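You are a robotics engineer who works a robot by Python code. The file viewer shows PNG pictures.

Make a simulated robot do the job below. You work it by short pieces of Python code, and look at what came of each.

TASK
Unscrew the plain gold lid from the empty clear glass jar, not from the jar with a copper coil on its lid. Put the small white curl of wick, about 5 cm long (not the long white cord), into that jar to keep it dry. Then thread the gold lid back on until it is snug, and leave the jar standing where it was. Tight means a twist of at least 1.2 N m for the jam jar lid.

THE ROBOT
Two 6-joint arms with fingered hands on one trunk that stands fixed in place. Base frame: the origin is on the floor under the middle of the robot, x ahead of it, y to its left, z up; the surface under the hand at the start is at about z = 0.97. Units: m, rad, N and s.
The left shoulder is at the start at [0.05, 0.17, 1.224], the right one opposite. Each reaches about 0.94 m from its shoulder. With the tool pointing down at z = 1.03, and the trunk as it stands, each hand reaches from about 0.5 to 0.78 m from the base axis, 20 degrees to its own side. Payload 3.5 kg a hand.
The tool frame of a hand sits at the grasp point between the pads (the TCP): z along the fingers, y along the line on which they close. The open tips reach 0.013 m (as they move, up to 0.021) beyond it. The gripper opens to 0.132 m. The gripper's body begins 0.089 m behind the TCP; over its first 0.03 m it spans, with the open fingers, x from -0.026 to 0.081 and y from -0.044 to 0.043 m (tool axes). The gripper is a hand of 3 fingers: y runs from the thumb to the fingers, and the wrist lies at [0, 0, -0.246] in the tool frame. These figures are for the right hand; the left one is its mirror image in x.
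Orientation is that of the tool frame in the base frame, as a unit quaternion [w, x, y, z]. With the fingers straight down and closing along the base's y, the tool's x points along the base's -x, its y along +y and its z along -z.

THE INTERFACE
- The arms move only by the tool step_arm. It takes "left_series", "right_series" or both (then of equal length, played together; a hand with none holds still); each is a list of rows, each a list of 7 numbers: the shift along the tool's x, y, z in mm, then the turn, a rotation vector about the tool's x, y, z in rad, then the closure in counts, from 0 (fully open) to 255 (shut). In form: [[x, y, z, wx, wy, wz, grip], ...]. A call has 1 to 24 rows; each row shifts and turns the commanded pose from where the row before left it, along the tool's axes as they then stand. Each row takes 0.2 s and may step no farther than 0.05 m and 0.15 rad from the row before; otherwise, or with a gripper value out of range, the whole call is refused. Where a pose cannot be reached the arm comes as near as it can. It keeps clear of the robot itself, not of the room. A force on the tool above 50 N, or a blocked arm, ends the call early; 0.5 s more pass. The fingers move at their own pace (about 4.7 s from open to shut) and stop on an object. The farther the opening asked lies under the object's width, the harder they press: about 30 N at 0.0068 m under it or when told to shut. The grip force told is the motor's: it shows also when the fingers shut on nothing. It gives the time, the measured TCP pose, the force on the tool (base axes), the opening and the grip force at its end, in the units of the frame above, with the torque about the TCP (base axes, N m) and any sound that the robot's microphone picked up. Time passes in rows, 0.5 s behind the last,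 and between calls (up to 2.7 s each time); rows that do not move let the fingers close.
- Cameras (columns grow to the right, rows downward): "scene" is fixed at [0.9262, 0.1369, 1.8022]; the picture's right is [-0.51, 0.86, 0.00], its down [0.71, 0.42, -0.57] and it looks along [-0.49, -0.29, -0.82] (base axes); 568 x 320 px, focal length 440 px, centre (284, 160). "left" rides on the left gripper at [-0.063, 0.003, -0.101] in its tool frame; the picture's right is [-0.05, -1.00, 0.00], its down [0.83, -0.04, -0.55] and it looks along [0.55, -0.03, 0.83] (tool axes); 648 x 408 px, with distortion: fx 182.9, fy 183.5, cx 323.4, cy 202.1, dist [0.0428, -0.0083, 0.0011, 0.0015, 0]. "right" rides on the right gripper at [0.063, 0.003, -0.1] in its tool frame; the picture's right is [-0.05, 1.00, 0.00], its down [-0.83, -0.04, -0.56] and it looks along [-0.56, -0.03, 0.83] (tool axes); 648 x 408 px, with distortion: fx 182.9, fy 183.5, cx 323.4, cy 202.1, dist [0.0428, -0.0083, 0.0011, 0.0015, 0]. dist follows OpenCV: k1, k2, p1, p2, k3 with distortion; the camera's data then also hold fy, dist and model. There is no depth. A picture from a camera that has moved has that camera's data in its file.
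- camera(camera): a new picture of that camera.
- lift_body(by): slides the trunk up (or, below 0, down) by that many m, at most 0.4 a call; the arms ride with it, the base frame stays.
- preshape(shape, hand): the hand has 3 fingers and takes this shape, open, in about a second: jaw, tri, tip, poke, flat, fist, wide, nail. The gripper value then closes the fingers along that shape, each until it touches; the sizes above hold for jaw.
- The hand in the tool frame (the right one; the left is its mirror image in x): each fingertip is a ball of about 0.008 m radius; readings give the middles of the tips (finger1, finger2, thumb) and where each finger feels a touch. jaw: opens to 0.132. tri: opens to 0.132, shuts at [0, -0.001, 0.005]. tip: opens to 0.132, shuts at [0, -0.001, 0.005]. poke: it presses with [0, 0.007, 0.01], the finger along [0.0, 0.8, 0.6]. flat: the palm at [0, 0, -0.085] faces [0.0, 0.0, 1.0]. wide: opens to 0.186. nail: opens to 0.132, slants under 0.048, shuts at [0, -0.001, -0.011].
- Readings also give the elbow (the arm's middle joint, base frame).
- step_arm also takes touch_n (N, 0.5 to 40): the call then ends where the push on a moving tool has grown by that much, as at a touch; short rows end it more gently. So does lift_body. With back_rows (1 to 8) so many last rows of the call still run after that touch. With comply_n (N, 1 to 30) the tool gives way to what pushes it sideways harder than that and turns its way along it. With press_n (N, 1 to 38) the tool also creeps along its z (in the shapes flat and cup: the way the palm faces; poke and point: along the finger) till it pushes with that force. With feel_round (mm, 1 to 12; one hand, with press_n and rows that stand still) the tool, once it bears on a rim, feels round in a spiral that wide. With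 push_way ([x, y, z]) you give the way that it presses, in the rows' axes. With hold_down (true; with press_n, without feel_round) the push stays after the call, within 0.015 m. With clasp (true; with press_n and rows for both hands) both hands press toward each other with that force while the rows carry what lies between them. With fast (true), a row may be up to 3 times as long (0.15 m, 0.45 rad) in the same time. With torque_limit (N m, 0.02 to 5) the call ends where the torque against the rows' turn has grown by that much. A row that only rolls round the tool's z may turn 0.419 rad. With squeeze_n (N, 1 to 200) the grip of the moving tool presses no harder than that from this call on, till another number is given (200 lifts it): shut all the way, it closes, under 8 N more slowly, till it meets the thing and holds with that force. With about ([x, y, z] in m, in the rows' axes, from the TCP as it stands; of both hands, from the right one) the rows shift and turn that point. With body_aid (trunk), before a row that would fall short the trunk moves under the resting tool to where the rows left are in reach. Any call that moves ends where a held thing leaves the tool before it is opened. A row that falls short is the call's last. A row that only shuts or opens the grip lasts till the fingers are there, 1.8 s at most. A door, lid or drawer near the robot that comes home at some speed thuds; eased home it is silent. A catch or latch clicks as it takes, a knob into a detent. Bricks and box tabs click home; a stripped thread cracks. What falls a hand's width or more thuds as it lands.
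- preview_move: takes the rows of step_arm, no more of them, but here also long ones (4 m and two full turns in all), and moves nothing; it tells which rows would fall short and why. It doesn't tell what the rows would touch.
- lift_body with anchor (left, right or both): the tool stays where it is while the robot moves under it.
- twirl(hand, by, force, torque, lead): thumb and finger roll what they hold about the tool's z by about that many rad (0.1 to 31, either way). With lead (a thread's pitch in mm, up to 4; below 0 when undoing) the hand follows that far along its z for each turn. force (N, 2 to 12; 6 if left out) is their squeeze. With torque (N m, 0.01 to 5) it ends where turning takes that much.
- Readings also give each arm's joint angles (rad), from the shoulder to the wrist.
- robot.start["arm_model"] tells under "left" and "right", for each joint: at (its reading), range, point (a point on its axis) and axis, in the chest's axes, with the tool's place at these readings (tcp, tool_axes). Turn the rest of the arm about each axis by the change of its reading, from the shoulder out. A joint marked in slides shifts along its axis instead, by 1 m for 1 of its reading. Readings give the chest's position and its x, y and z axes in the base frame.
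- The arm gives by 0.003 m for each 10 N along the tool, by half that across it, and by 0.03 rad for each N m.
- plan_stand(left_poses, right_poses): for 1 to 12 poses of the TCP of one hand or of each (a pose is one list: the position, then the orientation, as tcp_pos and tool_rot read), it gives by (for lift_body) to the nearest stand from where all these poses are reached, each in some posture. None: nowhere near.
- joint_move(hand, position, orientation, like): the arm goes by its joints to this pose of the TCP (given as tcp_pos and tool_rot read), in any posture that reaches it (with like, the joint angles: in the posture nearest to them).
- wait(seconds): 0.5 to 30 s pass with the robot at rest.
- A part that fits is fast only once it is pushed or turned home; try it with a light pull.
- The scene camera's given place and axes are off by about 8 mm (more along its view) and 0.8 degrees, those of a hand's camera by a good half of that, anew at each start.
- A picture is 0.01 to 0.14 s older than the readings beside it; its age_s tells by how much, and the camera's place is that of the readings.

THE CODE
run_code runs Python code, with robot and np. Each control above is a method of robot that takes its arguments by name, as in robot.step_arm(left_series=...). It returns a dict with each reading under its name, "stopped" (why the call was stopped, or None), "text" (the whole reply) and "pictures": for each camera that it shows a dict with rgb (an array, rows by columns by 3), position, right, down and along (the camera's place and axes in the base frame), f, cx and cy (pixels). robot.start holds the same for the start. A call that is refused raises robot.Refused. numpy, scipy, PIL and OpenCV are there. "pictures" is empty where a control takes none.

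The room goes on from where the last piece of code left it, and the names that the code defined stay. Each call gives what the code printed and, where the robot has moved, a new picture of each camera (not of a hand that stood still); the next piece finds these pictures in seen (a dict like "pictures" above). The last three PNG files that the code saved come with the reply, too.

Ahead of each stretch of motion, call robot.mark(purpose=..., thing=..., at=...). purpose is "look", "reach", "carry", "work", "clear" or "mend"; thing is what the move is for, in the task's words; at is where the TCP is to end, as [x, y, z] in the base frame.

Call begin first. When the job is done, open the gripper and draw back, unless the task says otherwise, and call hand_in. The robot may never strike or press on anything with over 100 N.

Request:
begin()

```text
The code runs in /workdir/runs/start0.
time: 0.0
left_tcp_pos: [0.6299, 0.1687, 1.2324]
left_tool_rot: [-0.001, 0.0, 1.0, 0.0]
left_contact_force: [-0.3, 0.9, 0.4]
left_wrist_torque: [-0.01, 0.0, -0.03]
left_gripper_width: 0.1319
left_gripper_force: 0.0
left_shape: jaw
left_fingertips: [[-0.0123, 0.0739, 0.0046], [0.012, 0.0743, 0.0052], [0.0005, -0.0753, 0.0035]]
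left_joint angles: [-0.002, 1.99, 0.0, 0.211, 0.0, -1.99, 1.573]
left_elbow: [0.5366, 0.1721, 1.4399]
right_tcp_pos: [0.5706, -0.3514, 1.2327]
right_tool_rot: [-0.001, 0.0, 1.0, 0.0]
right_contact_force: [1.0, 0.2, 0.9]
right_wrist_torque: [-0.02, 0.01, 0.02]
right_gripper_width: 0.1317
right_gripper_force: 0.0
right_shape: jaw
right_fingertips: [[0.0118, 0.0738, 0.0047], [-0.0124, 0.0741, 0.0052], [-0.0003, -0.0753, 0.004]]
right_joint angles: [0.337, 2.007, 0.0, 0.187, 0.0, -2.007, -1.908]
right_elbow: [0.4837, -0.3233, 1.4392]
trunk travel left (down, up): [-0.709, 0.001]
chest position: [0.0015, -0.0019, 1.2228]
chest axes: [[1.0, 0.0, -0.001], [0.0, 1.0, 0.0002], [0.001, -0.0002, 1.0]]
at 0 s; pictures: scene, right, left
```

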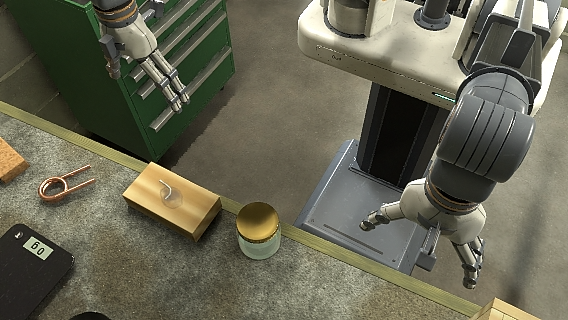

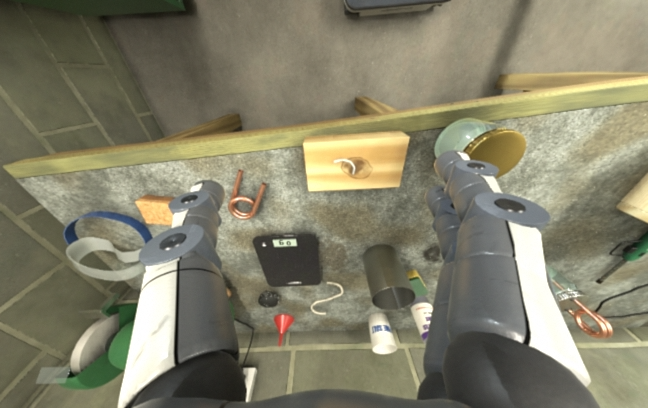

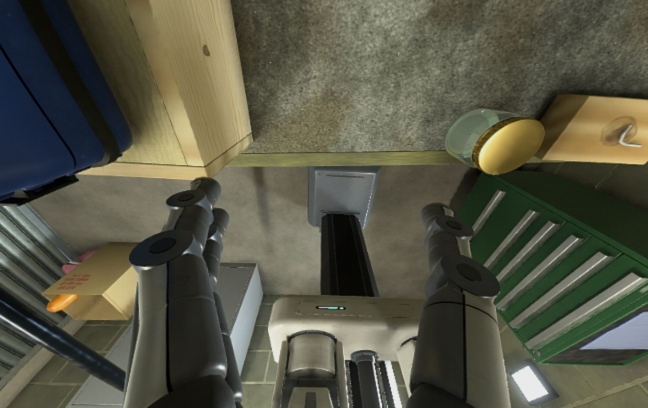

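```python
from PIL import Image
import cv2, json
st=robot.start
for k,v in st.items():
    if k not in('pictures','text'): print(k,v)
for k,p in st['pictures'].items():
    print(k,{a:b for a,b in p.items() if a!='rgb'})
def up(p,name,box=None,s=3):
    im=Image.fromarray(p['rgb'] if isinstance(p,dict) else p)
    if box: im=im.crop(box)
    im.resize((im.width*s,im.height*s),Image.LANCZOS).save(name)
P0=st['pictures']
up(P0['scene'],'a.png',s=3)
up(P0['right'],'b.png',s=3)
up(P0['left'],'c.png',s=3)
```

```text
stopped None
time 0.0
left_tcp_pos [0.6299, 0.1687, 1.2324]
left_tool_rot [-0.001, 0.0, 1.0, 0.0]
left_contact_force [-0.3, 0.9, 0.4]
left_wrist_torque [-0.01, 0.0, -0.03]
left_gripper_width 0.1319
left_gripper_force 0.0
left_shape jaw
left_fingertips [[-0.0123, 0.0739, 0.0046], [0.012, 0.0743, 0.0052], [0.0005, -0.0753, 0.0035]]
left_joint angles [-0.002, 1.99, 0.0, 0.211, 0.0, -1.99, 1.573]
left_elbow [0.5366, 0.1721, 1.4399]
right_tcp_pos [0.5706, -0.3514, 1.2327]
right_tool_rot [-0.001, 0.0, 1.0, 0.0]
right_contact_force [1.0, 0.2, 0.9]
right_wrist_torque [-0.02, 0.01, 0.02]
right_gripper_width 0.1317
right_gripper_force 0.0
right_shape jaw
right_fingertips [[0.0118, 0.0738, 0.0047], [-0.0124, 0.0741, 0.0052], [-0.0003, -0.0753, 0.004]]
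right_joint angles [0.337, 2.007, 0.0, 0.187, 0.0, -2.007, -1.908]
right_elbow [0.4837, -0.3233, 1.4392]
trunk travel left (down, up) [-0.709, 0.001]
chest position [0.0015, -0.0019, 1.2228]
chest axes [[1.0, 0.0, -0.001], [0.0, 1.0, 0.0002], [0.001, -0.0002, 1.0]]
arm_model {'left': {'at': [-0.00122, 1.98933, 0.0, 0.21188, 0.0, -1.98933, 1.57202], 'range': [[-1.8675, 1.8675], [0.66323, 2.40855], [0.0, 0.0], [0.0, 0.27925], [-2.86234, 2.86234], [-2.00713, 2.00713], [-3.00197, 3.00197]], 'point': [[0.0489, 0.1702, -0.1292], [0.0487, 0.1703, 0.0008], [0.3227, 0.17, 0.123], [0.5345, 0.1697, 0.2175], [0.5345, 0.1697, 0.2175], [0.6259, 0.1696, 0.2582], [0.6259, 0.1696, 0.1932]], 'axis': [[-0.001, 0.0002, 1.0], [-0.0012, -1.0, 0.0002], [0.0, 0.0, 0.0], [0.9132, -0.001, 0.4074], [-0.9132, 0.001, -0.4074], [-0.0012, -1.0, 0.0002], [-0.0011, 0.0002, 1.0]], 'slides': [False, False, False, True, False, False, False], 'tcp': [0.6261, 0.1696, 0.0119], 'tool_axes': [[-1.0, 0.0, -0.0011], [0.0, 1.0, -0.0002], [0.0011, -0.0002, -1.0]]}, 'right': {'at': [0.33702, 2.0073, 0.0, 0.18745, 0.0, -2.0073, -1.90782], 'range': [[-1.8675, 1.8675], [0.66323, 2.40855], [0.0, 0.0], [0.0, 0.27925], [-2.86234, 2.86234], [-2.00713, 2.00713], [-3.00197, 3.00197]], 'point': [[0.0489, -0.1698, -0.1292], [0.0487, -0.1697, 0.0008], [0.3052, -0.2596, 0.128], [0.4825, -0.3218, 0.2159], [0.4825, -0.3218, 0.2159], [0.568, -0.3517, 0.2583], [0.5681, -0.3517, 0.1933]], 'axis': [[0.001, -0.0002, -1.0], [-0.3307, -0.9437, -0.0001], [0.0, 0.0, 0.0], [0.8548, -0.2996, 0.4238], [0.8548, -0.2996, 0.4238], [-0.3307, -0.9437, -0.0001], [0.001, -0.0003, -1.0]], 'slides': [False, False, False, True, False, False, False], 'tcp': [0.5683, -0.3518, 0.0119], 'tool_axes': [[-1.0, 0.0, -0.001], [0.0, 1.0, -0.0003], [0.001, -0.0003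, -1.0]]}}
scene {'position': array([0.9262, 0.1369, 1.8022]), 'right': array([-0.5088,  0.8609,  0.    ]), 'down': array([ 0.7069,  0.4178, -0.5707]), 'along': array([-0.4913, -0.2904, -0.8211]), 'f': 439.6, 'cx': 284.0, 'cy': 160.0, 'age_s': 0.025}
right {'position': array([ 0.5082, -0.3486,  1.3337]), 'right': array([5.140e-02, 9.986e-01, 2.000e-04]), 'down': array([ 0.8322, -0.043 ,  0.5529]), 'along': array([ 0.5522, -0.0282, -0.8332]), 'f': 182.9, 'cx': 323.4, 'cy': 202.1, 'fy': 183.5, 'dist': array([ 0.0428, -0.0083,  0.0011,  0.0015,  0.    ]), 'model': 'radial', 'age_s': 0.043}
left {'position': array([0.6932, 0.1718, 1.3325]), 'right': array([ 5.240e-02, -9.986e-01, -4.000e-04]), 'down': array([-0.8299, -0.0437,  0.5561]), 'along': array([-0.5554, -0.0287, -0.8311]), 'f': 182.9, 'cx': 323.4, 'cy': 202.1, 'fy': 183.5, 'dist': array([ 0.0428, -0.0083,  0.0011,  0.0015,  0.    ]), 'model': 'radial', 'age_s': 0.028}
at 0 s; pictures: a.png, b.png, c.png
```

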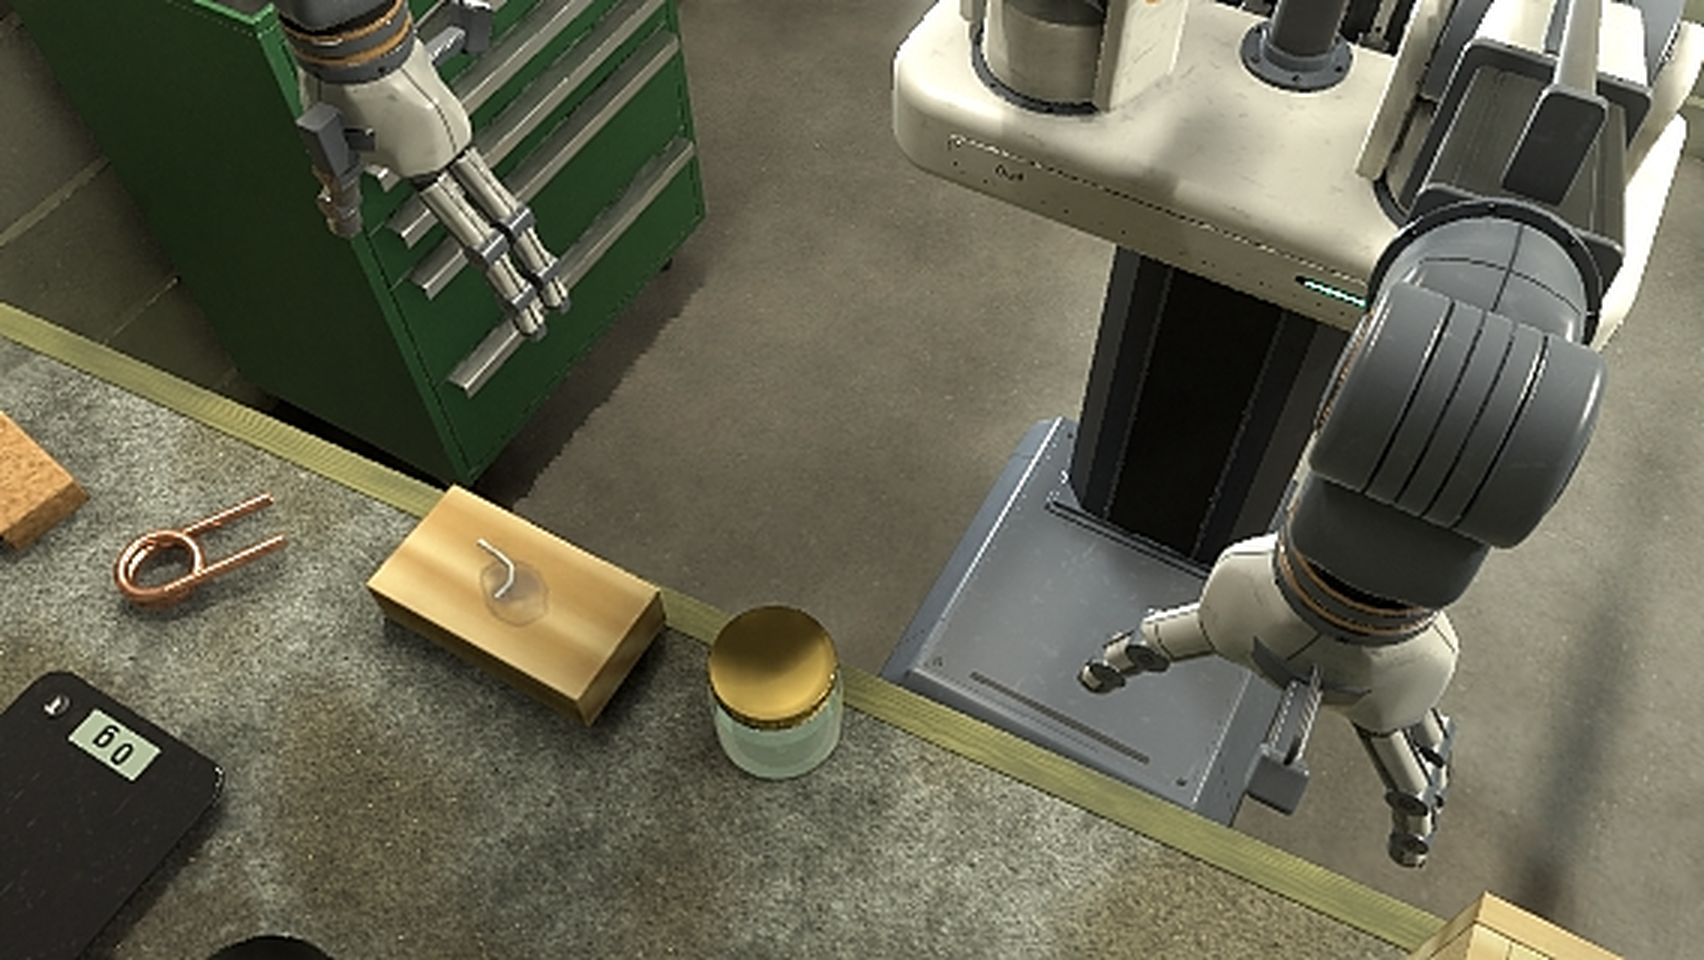

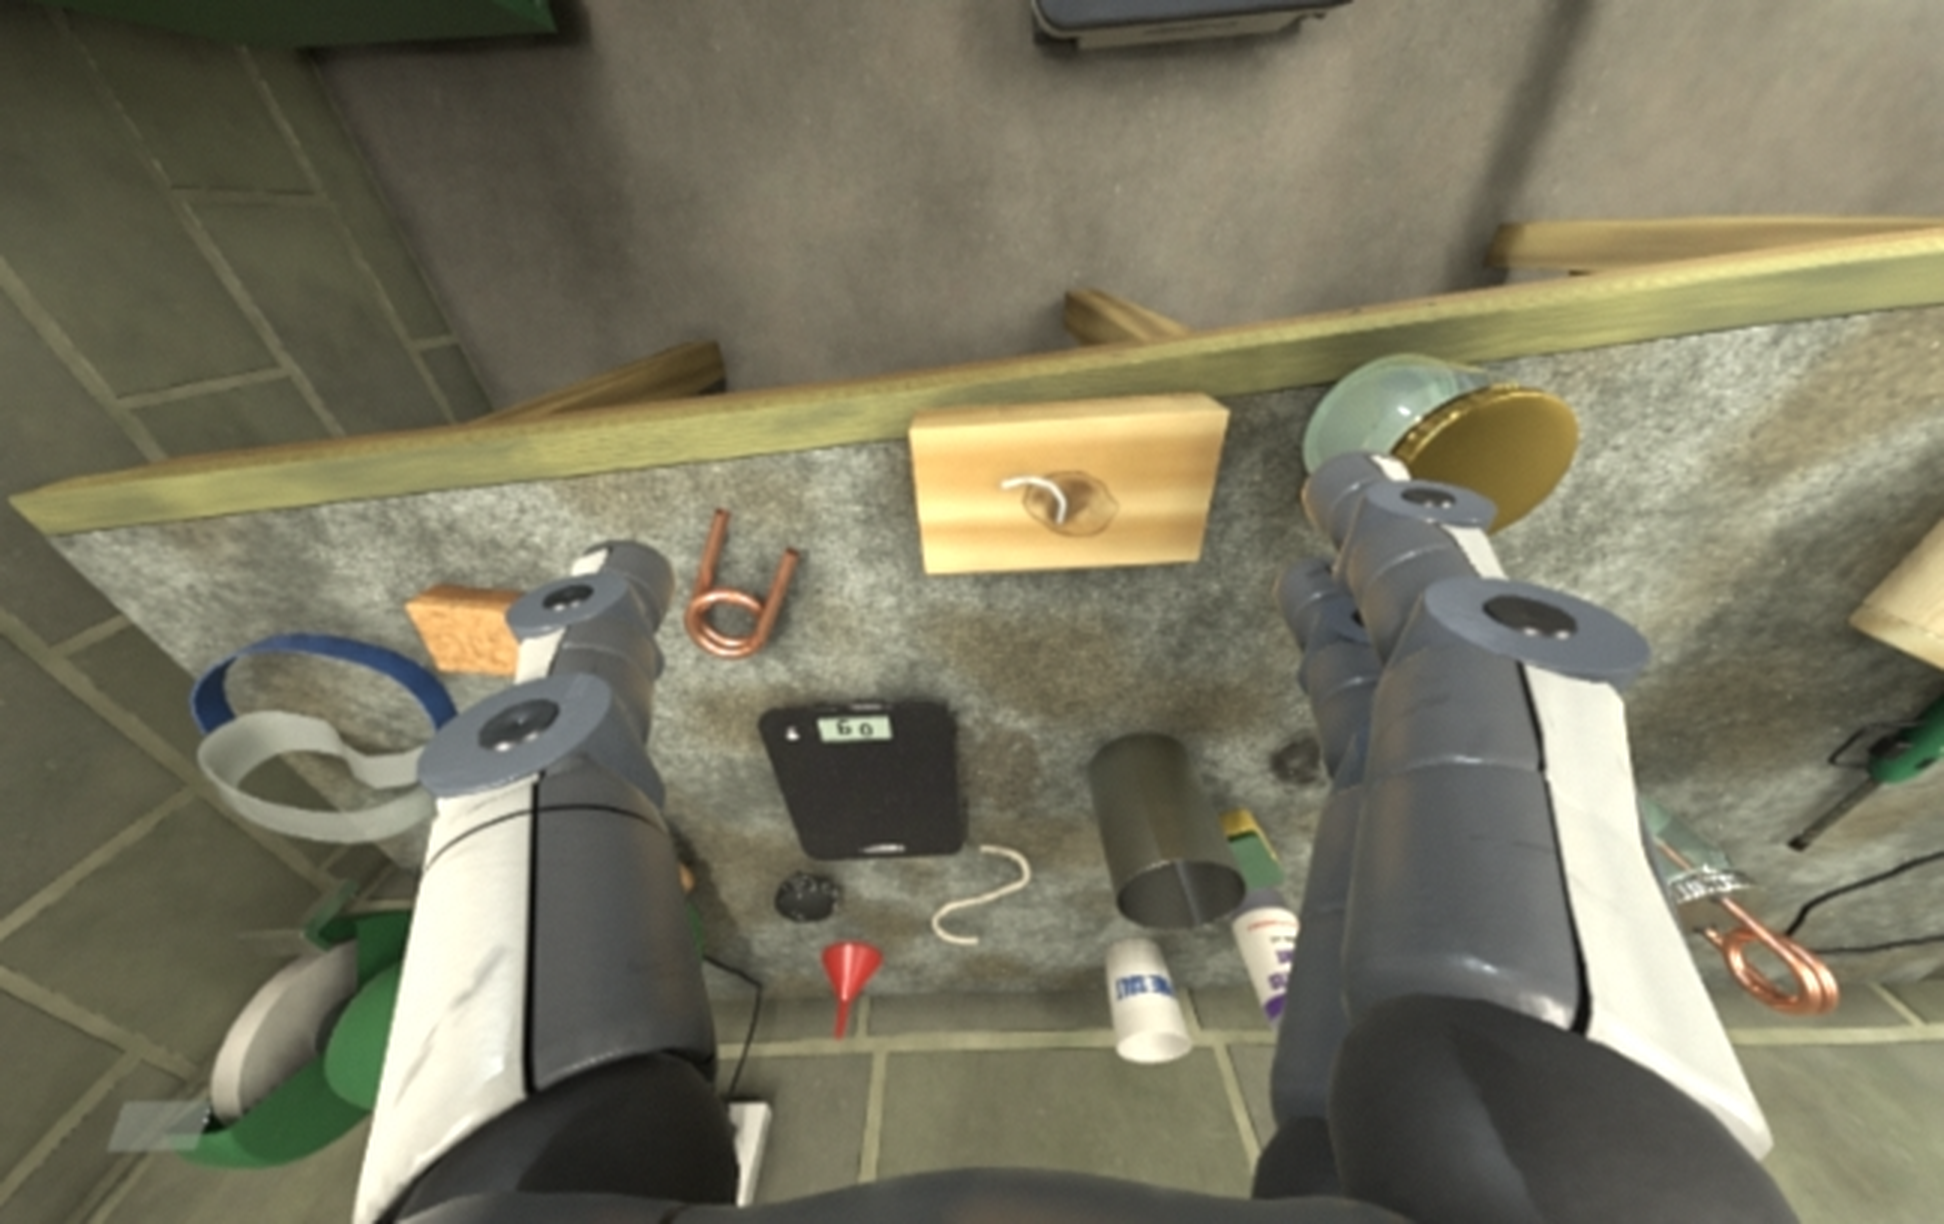

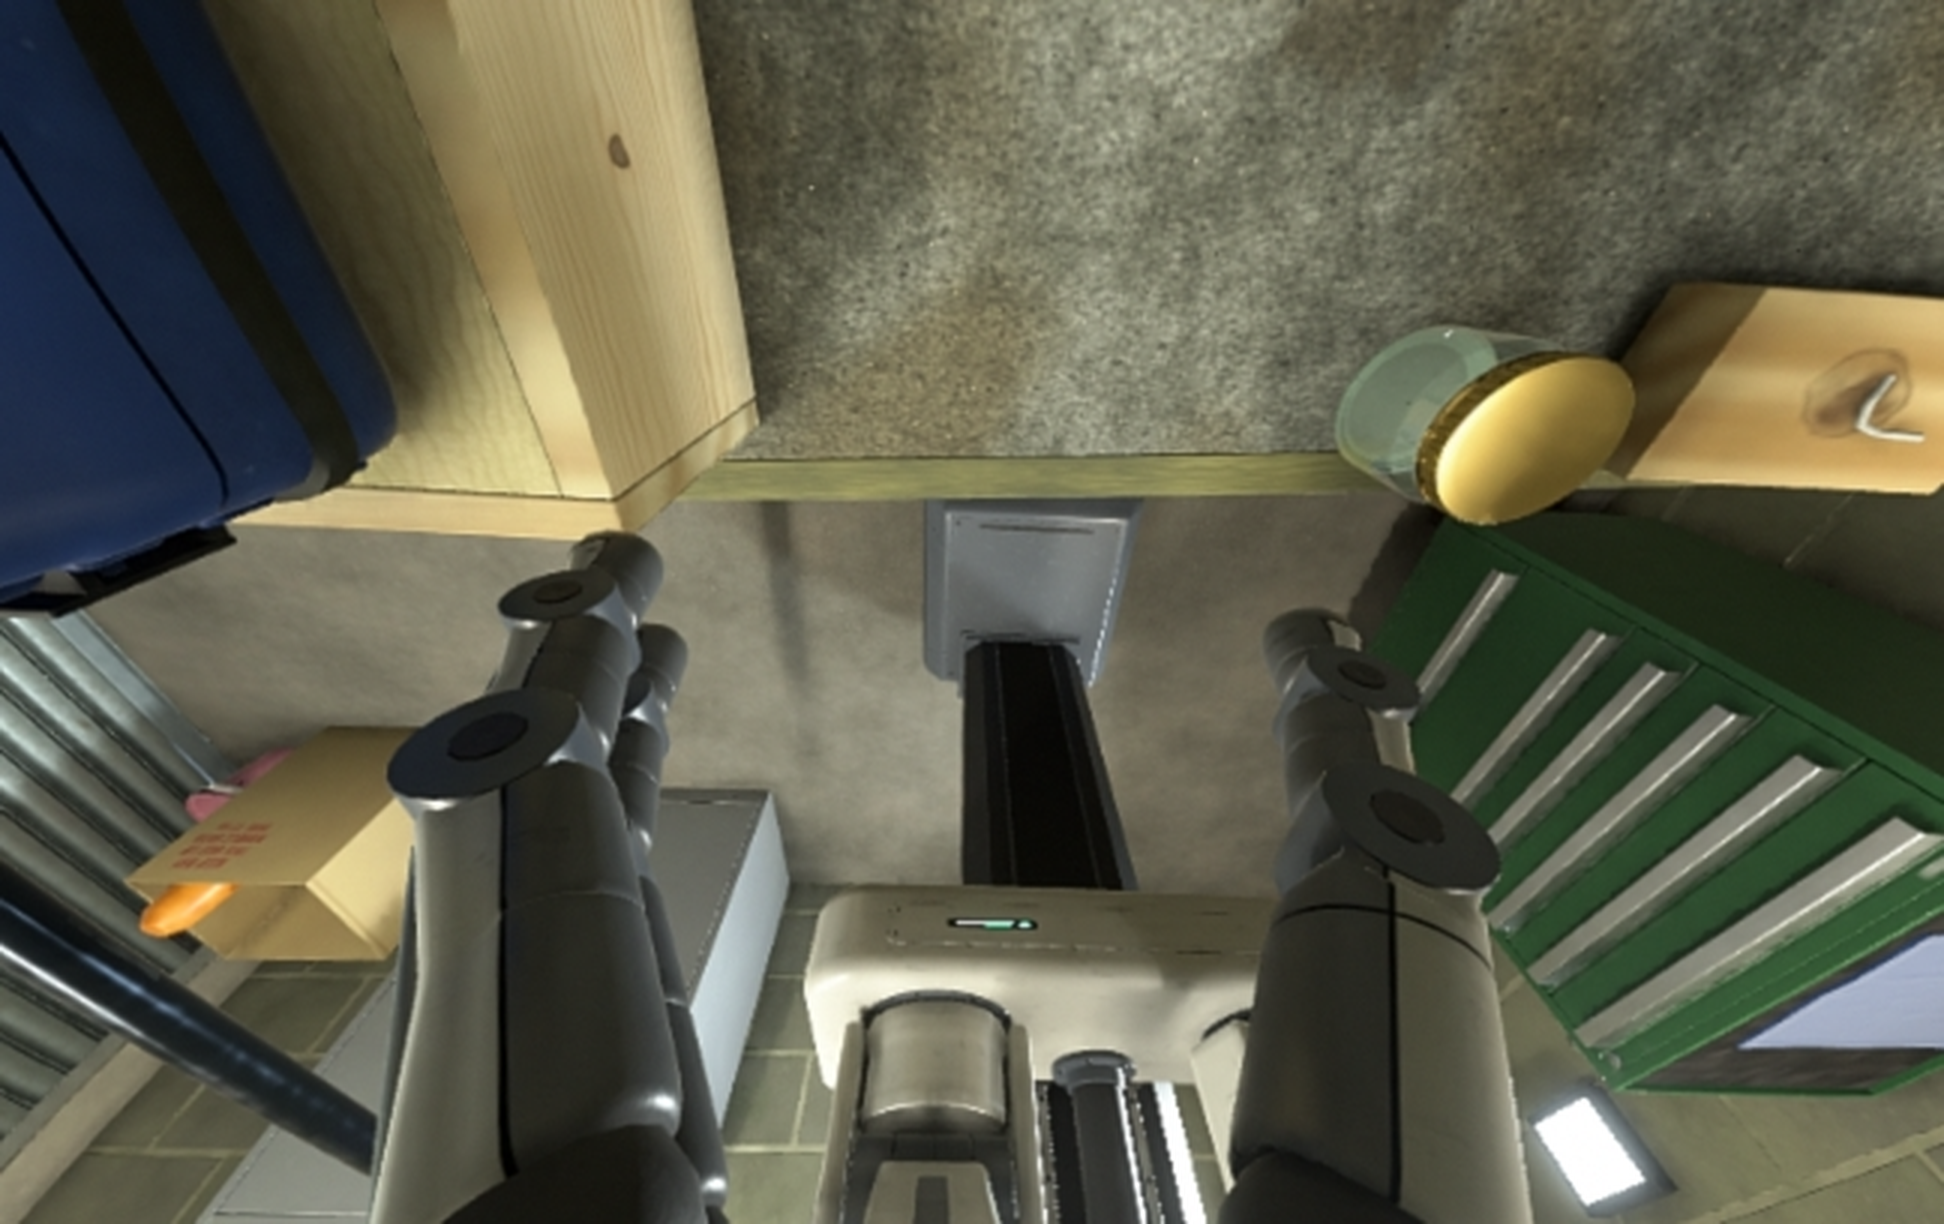

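```python
from scipy.spatial.transform import Rotation as Rot
from scipy.optimize import least_squares
from PIL import ImageDraw
def ray(p,u,v):
    fx=p['f'];fy=p.get('fy',fx)
    if 'dist' in p and p['dist'] is not None:
        K=np.array([[fx,0,p['cx']],[0,fy,p['cy']],[0,0,1.]])
        xy=cv2.undistortPointsIter(np.array([[[u,v]]],float),K,np.array(p['dist'],float),None,None,(cv2.TERM_CRITERIA_COUNT|cv2.TERM_CRITERIA_EPS,100,1e-9))[0,0]
    else: xy=np.array([(u-p['cx'])/fx,(v-p['cy'])/fy])
    d=xy[0]*np.array(p['right'])+xy[1]*np.array(p['down'])+np.array(p['along'])
    return np.array(p['position']),d/np.linalg.norm(d)
def proj(p,X):
    X=np.atleast_2d(X)-np.array(p['position'])
    c=np.stack([X@np.array(p['right']),X@np.array(p['down']),X@np.array(p['along'])],1)
    x=c[:,0]/c[:,2];y=c[:,1]/c[:,2]
    if 'dist' in p and p['dist'] is not None:
        k1,k2,p1,p2,k3=p['dist'];r2=x*x+y*y;f=1+k1*r2+k2*r2*r2+k3*r2**3
        x,y=x*f+2*p1*x*y+p2*(r2+2*x*x),y*f+p1*(r2+2*y*y)+2*p2*x*y
    return np.stack([p['f']*x+p['cx'],p.get('fy',p['f'])*y+p['cy']],1)
def onz(p,u,v,z):
    o,d=ray(p,u,v);return o+d*(z-o[2])/d[2]
def tri(obs):
    A=np.zeros((3,3));b=np.zeros(3);R=[ray(*o) for o in obs]
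    for o,d in R:
        M=np.eye(3)-np.outer(d,d);A+=M;b+=M@o
    X=np.linalg.solve(A,b)
    return X,[round(float(np.linalg.norm(np.cross(X-o,d))),4) for o,d in R]
def zoom(p,name,box,s=8,pts=None,grid=10):
    im=Image.fromarray(p['rgb']).crop(box);im=im.resize((im.width*s,im.height*s),Image.BICUBIC)
    d=ImageDraw.Draw(im)
    if grid:
        for u in range((box[0]//grid+1)*grid,box[2],grid):
            d.line([((u-box[0]+.5)*s,0),((u-box[0]+.5)*s,8)],fill='red');d.text(((u-box[0]+.5)*s+2,8),str(u),fill='red')
        for v in range((box[1]//grid+1)*grid,box[3],grid):
            d.line([(0,(v-box[1]+.5)*s),(8,(v-box[1]+.5)*s)],fill='red');d.text((10,(v-box[1]+.5)*s-5),str(v),fill='red')
    if pts is not None:
        for q in pts:
            x=(q[0]-box[0]+.5)*s;y=(q[1]-box[1]+.5)*s
            d.ellipse([x-1.5,y-1.5,x+1.5,y+1.5],fill='magenta')
    im.save(name)
zoom(P0['scene'],'a.png',(110,150,300,270),8)
zoom(P0['right'],'b.png',(295,105,535,200),7)
zoom(P0['left'],'c.png',(435,85,648,185),8)
```

```text
at 0 s; pictures: a.png, b.png, c.png
```

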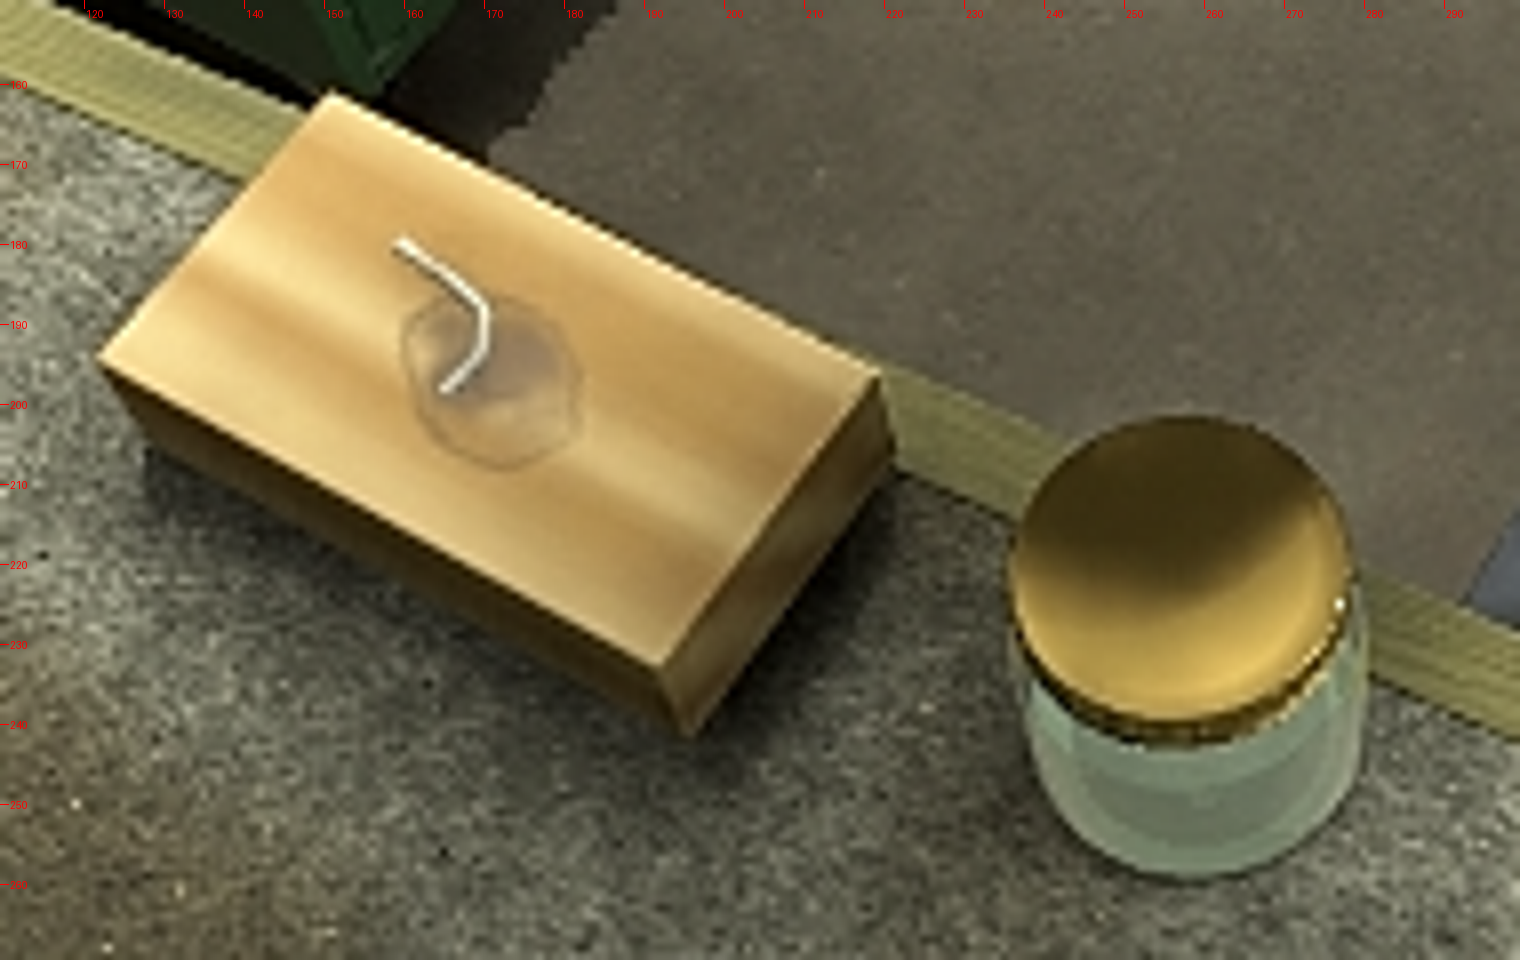

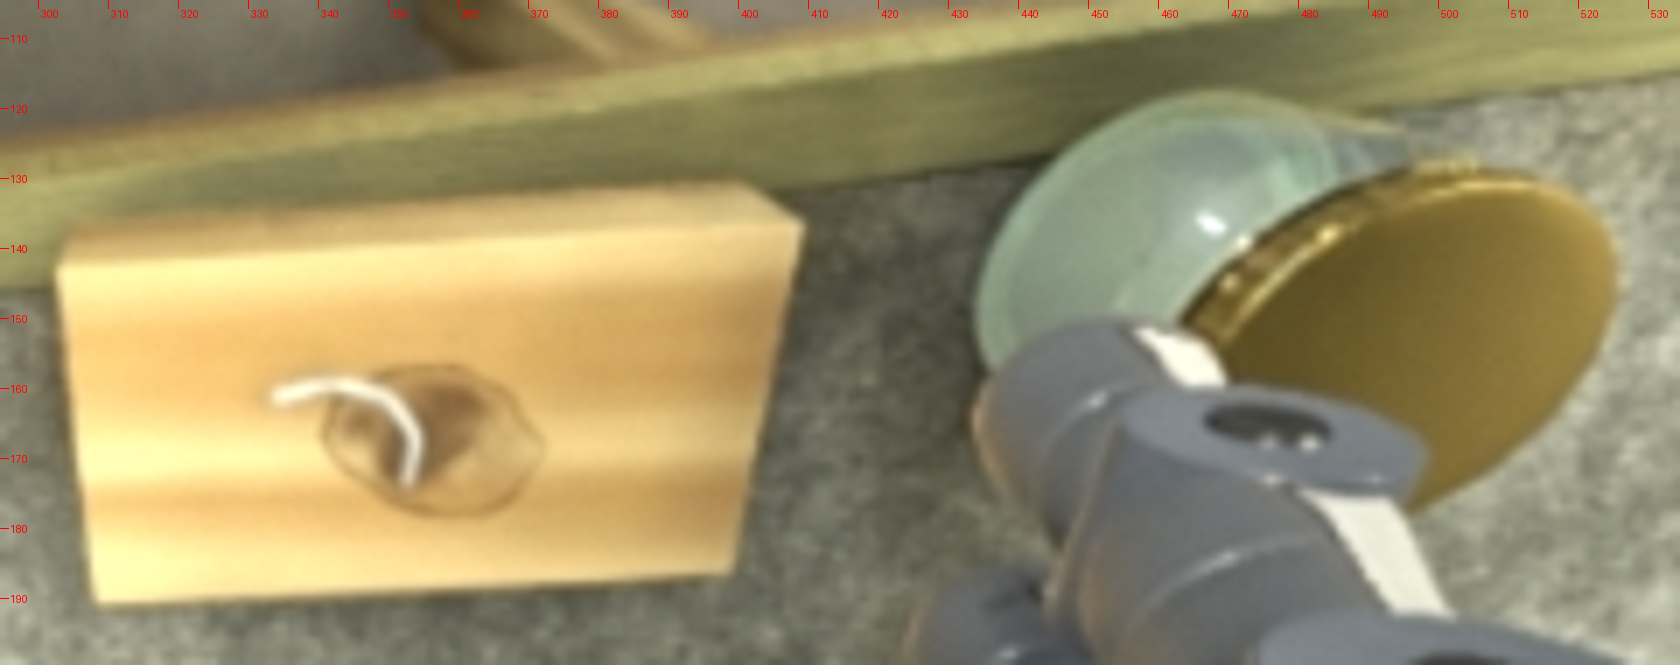

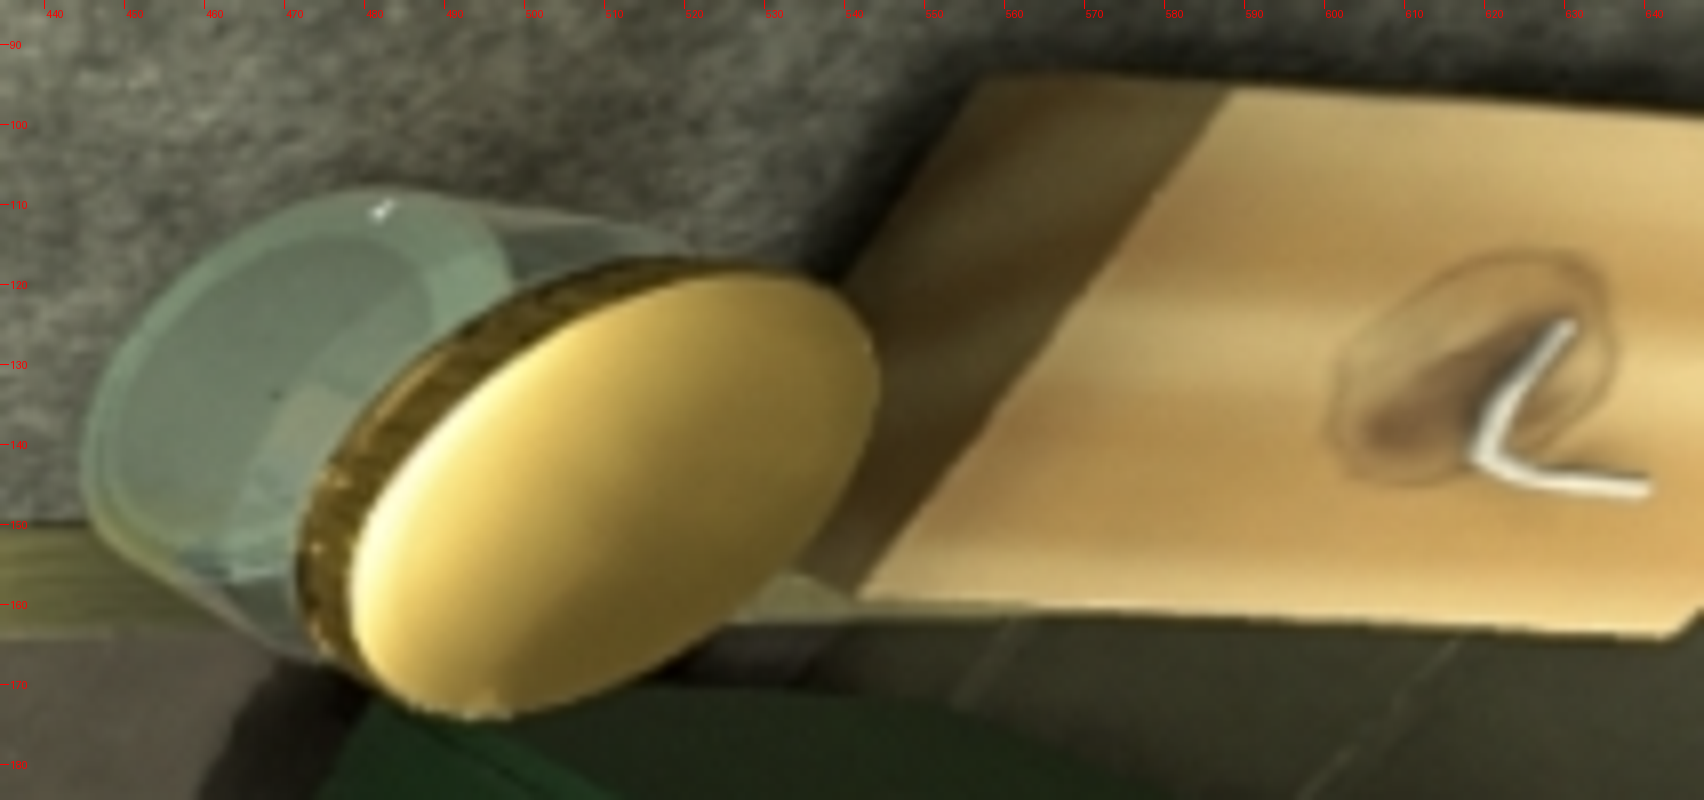

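```python
S,Rr,L=P0['scene'],P0['right'],P0['left']
fs=lambda x,y:(110+x/8-.5,150+y/8-.5)
fr=lambda x,y:(295+x/7-.5,105+y/7-.5)
fl=lambda x,y:(435+x/8-.5,85+y/8-.5)
pts={
'blk near -y':[(S,*fs(330,89)),(Rr,*fr(55,268)),(L,*fl(1670,640))],
'blk near +y':[(S,*fs(880,372)),(Rr,*fr(805,222)),(L,*fl(857,598))],
'blk far +y':[(S,*fs(660,668)),(Rr,*fr(732,572)),(L,*fl(1232,89))],
'blk far -y':[(S,*fs(97,357)),(Rr,*fr(95,604))],
'blk far +y bottom':[(S,*fs(692,742)),(L,*fl(985,76))],
'blk near +y bottom':[(S,*fs(897,455)),(Rr,*fr(745,182))],
'wickA':[(S,*fs(396,240)),(Rr,*fr(272,398)),(L,*fl(1650,490))],
'wickB':[(S,*fs(443,392)),(Rr,*fr(408,486)),(L,*fl(1570,322))],
}
for k,o in pts.items():
    print(k,tri(o))
    if len(o)==3: print('    hands',tri(o[1:]))
# lid top circle
lidS=[fs(*q) for q in [(1012,570),(1180,414),(1352,565),(1180,720),(1060,460),(1300,455),(1060,675),(1305,670)]]
lidR=[fr(*q) for q in [(1617,270),(1590,205),(1500,180),(1400,200),(1300,255),(1235,330),(1580,375),(1500,460),(1430,505)]]
lidL=[fl(*q) for q in [(880,385),(850,305),(760,273),(650,295),(520,365),(410,465),(352,590),(385,685),(480,718),(600,690),(730,620),(830,510)]]
def circfit(obs,x0):
    def res(x):
        r=[]
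        for p,qs in obs:
            for q in qs:
                X=onz(p,*q,x[2]);r.append(np.hypot(X[0]-x[0],X[1]-x[1])-x[3])
        return r
    s=least_squares(res,x0);return s.x,np.std(s.fun)
print(circfit([(S,lidS),(Rr,lidR),(L,lidL)],[.6,-.1,1.05,.035]))
print(circfit([(Rr,lidR),(L,lidL)],[.6,-.1,1.05,.035]))
```

```text
blk near -y (array([ 0.59636663, -0.39106383,  1.01294336]), [0.0069, 0.0016, 0.0068])
    hands (array([ 0.59270344, -0.38800049,  1.01730631]), [0.0026, 0.0026])
blk near +y (array([ 0.59547669, -0.21006687,  1.01518429]), [0.005, 0.0008, 0.0046])
    hands (array([ 0.59292827, -0.2098271 ,  1.01751972]), [0.0017, 0.0017])
blk far +y (array([ 0.69059718, -0.20952298,  1.01369346]), [0.0052, 0.0008, 0.005])
    hands (array([ 0.68721863, -0.20977594,  1.01665815]), [0.0015, 0.0015])
blk far -y (array([ 0.69696396, -0.39124714,  1.00605757]), [0.0017, 0.0017])
blk far +y bottom (array([ 0.68980036, -0.21137305,  0.96843971]), [0.0055, 0.0055])
blk near +y bottom (array([ 0.59844049, -0.20938274,  0.96981438]), [0.0029, 0.0029])
wickA (array([ 0.62900565, -0.33848818,  1.02282468]), [0.0066, 0.0015, 0.0063])
    hands (array([ 0.62513233, -0.33656379,  1.02674763]), [0.002, 0.002])
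wickB (array([ 0.65731865, -0.30204864,  1.01716882]), [0.0059, 0.0012, 0.0059])
    hands (array([ 0.65362066, -0.30083408,  1.02063429]), [0.0021, 0.0021])
(array([ 0.62185146, -0.1002723 ,  1.06192448,  0.03925253]), np.float64(0.0023312484171607952))
(array([ 0.61999205, -0.1004535 ,  1.06289787,  0.03860803]), np.float64(0.0009326717751245362))
at 0 s; pictures: none, as the robot has not moved
```

```python
np.set_printoptions(precision=4,suppress=True,linewidth=150)
botS=[fs(*q) for q in [(1035,770),(1080,840),(1190,878),(1290,845),(1350,770)]]
botR=[fr(*q) for q in [(990,370),(975,300),(1010,210),(1100,125),(1210,90)]]
botL=[fl(*q) for q in [(380,186),(290,205),(170,290),(100,390),(80,480),(100,540)]]
for p,qs in[(S,botS),(Rr,botR),(L,botL)]:
    X=np.array([onz(p,*q,0.972) for q in qs]);s=least_squares(lambda x:np.hypot(X[:,0]-x[0],X[:,1]-x[1])-x[2],[.62,-.1,.04]);print('bottom',s.x)
print('edge',[onz(L,u/3,v/3,.97) for u,v in[(700,500),(1000,498),(1350,492)]],[onz(Rr,u/3,v/3,.97) for u,v in[(500,428),(1100,352),(1700,265)]])
print('crate bottom',[onz(L,u/3,v/3,.97) for u,v in[(758,410),(695,5)]])
print('crate top',tri([(L,622/3,530/3),(S,1487/3,893/3)]))
print('cup',onz(Rr,1140/3,735/3,.97),'scale',onz(Rr,950/3,705/3,.98))
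# kinematics
AM=st['arm_model']
def fk(hand,q,chest=np.array([0.0015,-0.0019,1.2228])):
    m=AM[hand];R=np.eye(3);t=np.zeros(3)
    for i in range(7):
        a=np.array(m['axis'][i],float)
        if np.linalg.norm(a)<.5: continue
        a/=np.linalg.norm(a);d=q[i]-m['at'][i];p=np.array(m['point'][i])
        if m['slides'][i]: Ri=np.eye(3);ti=a*d
        else: Ri=Rot.from_rotvec(a*d).as_matrix();ti=p-Ri@p
        t=R@ti+t;R=R@Ri
    return R@np.array(m['tcp'])+t+chest,R@np.array(m['tool_axes']).T
def ik(hand,p,R,q0):
    idx=[0,1,3,4,5,6]
    def f(x):
        q=np.zeros(7);q[idx]=x;pp,RR=fk(hand,q)
        return np.r_[pp-p,0.3*Rot.from_matrix(RR@R.T).as_rotvec()]
    s=least_squares(f,np.array(q0)[idx]);q=np.zeros(7);q[idx]=s.x;return q
def Q2R(q): return Rot.from_quat([q[1],q[2],q[3],q[0]]).as_matrix()
def R2Q(R): q=Rot.from_matrix(R).as_quat();return [float(q[3]),float(q[0]),float(q[1]),float(q[2])]
def Rside(a,tilt=0):
    z=np.array([np.cos(a)*np.cos(tilt),-np.sin(a)*np.cos(tilt),-np.sin(tilt)]);y=np.array([np.sin(a),np.cos(a),0]);return np.stack([np.cross(y,z),y,z],1)
RD=np.diag([-1.,1,-1])
def Rdown(roll): return RD@Rot.from_rotvec([0,0,roll]).as_matrix()
J=np.array([.620,-.1003])
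pL=np.array(st['left_tcp_pos']);RL=Q2R(st['left_tool_rot'])
for deg in(35,45,55,65):
    a=np.radians(deg);R1=Rside(a);pg=np.r_[J,1.008];pp=pg-R1[:,2]*0.08
    q=np.array(st['left_joint angles']);rv=Rot.from_matrix(RL.T@R1).as_rotvec()
    print(deg)
    for s in np.linspace(0,1,21):
        q=ik('left',pL+(pp-pL)*s,RL@Rot.from_rotvec(rv*s).as_matrix(),q)
        if round(s*20)%4==0: print('  ',q)
    print('  grip',ik('left',pg,R1,q))
print(ik('right',np.r_[J,1.068],RD,st['right_joint angles']))
```

```text
bottom [ 0.6264 -0.1003  0.042 ]
bottom [ 0.6233 -0.0978  0.0425]
bottom [ 0.6172 -0.1062  0.0445]
edge [array([0.53  , 0.3525, 0.97  ]), array([0.5431, 0.1432, 0.97  ]), array([ 0.5586, -0.0953,  0.97  ])] [array([ 0.5968, -0.6552,  0.97  ]), array([ 0.5697, -0.2733,  0.97  ]), array([0.5477, 0.0449, 0.97  ])]
crate bottom [array([0.5937, 0.3023, 0.97  ]), array([0.7682, 0.3001, 0.97  ])]
crate top (array([0.5828, 0.3084, 1.1283]), [0.0032, 0.0032])
cup [ 0.9008 -0.2102  0.97  ] scale [ 0.845  -0.3836  0.98  ]
35
   [ 0.0004  1.984   0.      0.2137 -0.0002 -1.9871  1.5703]
   [-0.0359  1.9517  0.      0.1113  0.0981 -1.6509  1.5329]
   [-0.0755  1.8448  0.      0.0128  0.2038 -1.2443  1.4427]
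   [-0.1243  1.6187  0.     -0.0619  0.4101 -0.7401  1.2094]
   [-0.187   1.2798  0.     -0.0839  1.4661 -0.3257  0.0873]
   [-0.2631  0.9667  0.     -0.0398  2.5728 -0.6852 -1.111 ]
  grip [-0.3332  1.0639  0.      0.0251  2.6098 -0.5712 -1.111 ]
45
   [ 0.0004  1.984   0.      0.2137 -0.0002 -1.9871  1.5703]
   [-0.0164  1.9485  0.      0.115   0.1345 -1.6584  1.4947]
   [-0.0272  1.8376  0.      0.0215  0.2999 -1.2724  1.3388]
   [-0.0394  1.6136  0.     -0.0465  0.6156 -0.8381  0.9797]
   [-0.064   1.2946  0.     -0.0625  1.4345 -0.5884  0.0635]
   [-0.1111  1.006   0.     -0.0165  2.16   -0.8496 -0.7915]
  grip [-0.2343  1.0822  0.      0.0403  2.222  -0.7187 -0.7915]
55
   [ 0.0004  1.984   0.      0.2137 -0.0002 -1.9871  1.5703]
   [ 0.0018  1.9445  0.      0.1197  0.1697 -1.6683  1.4581]
   [ 0.0157  1.8284  0.      0.0333  0.3867 -1.3104  1.2444]
   [ 0.0311  1.6075  0.     -0.0248  0.7588 -0.9575  0.8141]
   [ 0.03    1.3135  0.     -0.0313  1.3994 -0.8249  0.0538]
   [-0.0032  1.0566  0.      0.0191  1.9038 -1.0448 -0.6036]
  grip [-0.1547  1.1083  0.      0.0643  1.975  -0.9015 -0.6036]
65
   [ 0.0004  1.984   0.      0.2137 -0.0002 -1.9871  1.5703]
   [ 0.0184  1.9398  0.      0.1254  0.2035 -1.6806  1.4233]
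   [ 0.0524  1.8178  0.      0.0479  0.4634 -1.3561  1.1605]
   [ 0.0857  1.6009  0.      0.0018  0.8562 -1.0834  0.6966]
   [ 0.0946  1.3329  0.      0.0068  1.3701 -1.0343  0.0482]
   [ 0.0629  1.1075  0.      0.0634  1.7435 -1.2381 -0.4913]
  grip [-0.097   1.1379  0.      0.0951  1.8129 -1.0908 -0.4913]
[-0.1245  1.7265  0.      0.1613  0.0004 -1.7275 -1.4462]
at 0 s; pictures: none, as the robot has not moved
```

```python
last=st
def pose(hand,r=None):
    r=r or last
    return np.array(r[hand+'_tcp_pos']),Q2R(r[hand+'_tool_rot'])
def cnt(w): return float(np.clip(255*(1-w/0.132),0,255))
def rows_from(p,R,poses,grips):
    rows=[]
    if np.isscalar(grips): grips=[grips]*len(poses)
    for (p1,R1),g in zip(poses,grips):
        rows.append([*map(float,R.T@(p1-p)*1000),*map(float,Rot.from_matrix(R.T@R1).as_rotvec()),float(g)]);p,R=p1,R1
    return rows
def ease(n,k=0.25):
    t=(np.arange(n)+.5)/n;v=np.minimum(1,np.minimum(t,1-t)/k);return np.cumsum(v)/v.sum()
def show(r,hands=('left','right')):
    global last;last=r
    print('t',r['time'],'stopped',r['stopped'])
    for k,v in r.items():
        if k in('text','pictures','time','stopped','chest axes','trunk travel left (down, up)'): continue
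        if k.endswith('elbow'): continue
        if k.startswith(('left','right')) and not k.startswith(tuple(hands)): continue
        print(' ',k,v)
def mx(rows): a=np.array(rows);return np.linalg.norm(a[:,:3],axis=1).max(),np.linalg.norm(a[:,3:6],axis=1).max()
RS=Rside(np.radians(55));pg=np.r_[J,1.008];pp=pg-RS[:,2]*0.075+[0,0,0.004]
q0=np.array(st['left_joint angles']);q1=ik('left',pp,RS,[0,1.05,0,.02,1.9,-1.04,-.6]);print(q1)
n=20
rv=Rot.from_matrix(RL.T@RS).as_rotvec()
posesL=[];q=q0
for s in ease(n):
    p=pL+(pp-pL)*s+np.array([0.045,0.03,-0.0])*np.sin(np.pi*s)
    R=RL@Rot.from_rotvec(rv*s).as_matrix();posesL.append((p,R));q=ik('left',p,R,q);print(p,q)
rowsL=rows_from(pL,RL,posesL,0)
pR,RR0=pose('right')
pR1=np.array([0.612,-0.135,1.155])
posesR=[(pR+(pR1-pR)*s,Rdown(2.4*s2)) for s,s2 in zip(ease(n),ease(n,.15))]
rowsR=rows_from(pR,RR0,posesR,cnt(.108))
print(mx(rowsL),mx(rowsR))
print(robot.preview_move(left_series=rowsL,right_series=rowsR)['text'])
```

```text
[-0.0138  1.0677  0.      0.0197  1.9046 -1.0324 -0.5949]
[0.6305 0.1679 1.2309] [ 0.0013  1.983   0.      0.2115  0.0052 -1.9765  1.5666]
[0.6323 0.1657 1.2265] [ 0.0039  1.9797  0.      0.2049  0.0218 -1.9446  1.5553]
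[0.6352 0.1619 1.2192] [ 0.0087  1.973   0.      0.1936  0.0498 -1.8907  1.5347]
[0.6391 0.1564 1.2089] [ 0.0163  1.9611  0.      0.1777  0.0904 -1.8141  1.5027]
[0.6436 0.1491 1.1957] [ 0.0271  1.9414  0.      0.1571  0.1456 -1.7138  1.4555]
[0.6477 0.1403 1.181 ] [ 0.0399  1.9131  0.      0.1339  0.2121 -1.6003  1.394 ]
[0.6504 0.1307 1.1663] [ 0.0526  1.8774  0.      0.1109  0.2858 -1.4853  1.3215]
[0.6516 0.12   1.1516] [ 0.0645  1.8335  0.      0.0884  0.3689 -1.3699  1.2354]
[0.651  0.1081 1.1369] [ 0.0747  1.7809  0.      0.0668  0.4646 -1.2556  1.1322]
[0.6484 0.0949 1.1222] [ 0.0824  1.7192  0.      0.0468  0.5768 -1.1454  1.0072]
[0.6439 0.0804 1.1075] [ 0.0865  1.648   0.      0.029   0.7107 -1.0435  0.8551]
[0.6375 0.0646 1.0928] [ 0.0865  1.5679  0.      0.0143  0.8708 -0.9565  0.6705]
[0.6293 0.0477 1.0781] [ 0.0814  1.48    0.      0.0036  1.0587 -0.8932  0.452 ]
[0.6194 0.0296 1.0634] [ 0.0708  1.3866  0.     -0.0025  1.2674 -0.8625  0.2067]
[0.6083 0.0107 1.0487] [ 0.0542  1.291   0.     -0.0032  1.4796 -0.8699 -0.0476]
[ 0.5974 -0.0069  1.0355] [ 0.0339  1.2062  0.      0.001   1.6559 -0.9084 -0.2656]
[ 0.5886 -0.0208  1.0252] [ 0.0148  1.1431  0.      0.0074  1.7759 -0.9556 -0.4199]
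[ 0.5822 -0.0308  1.0179] [-0.0006  1.1003  0.      0.0137  1.8509 -0.9965 -0.5204]
[ 0.5783 -0.0369  1.0135] [-0.0104  1.0757  0.      0.0181  1.8917 -1.0232 -0.5768]
[ 0.577  -0.0389  1.012 ] [-0.0138  1.0677  0.      0.0197  1.9046 -1.0324 -0.5949]
(np.float64(26.41231739584068), np.float64(0.11915122525340362)) (np.float64(15.574938558823096), np.float64(0.14117647058823554))
left hand would fall short: row 14, 15, 16, 17, 18 (row 14: joint 3 at its end (1 is at the shoulder); short by 0.026 m and 0.122 rad; another posture of the arm reaches the last pose; with body_aid the robot looks for a place from which the rows are in reach)
left fingertips at the last pose, as now bent (base frame): [[0.638, 0.0, 1.026], [0.638, 0.0, 1.002], [0.516, -0.085, 1.014]]
right fingertips at the last pose, as now bent (base frame): [[0.67, -0.182, 1.151], [0.652, -0.199, 1.151], [0.561, -0.081, 1.152]]
at 0 s; pictures: scene
```

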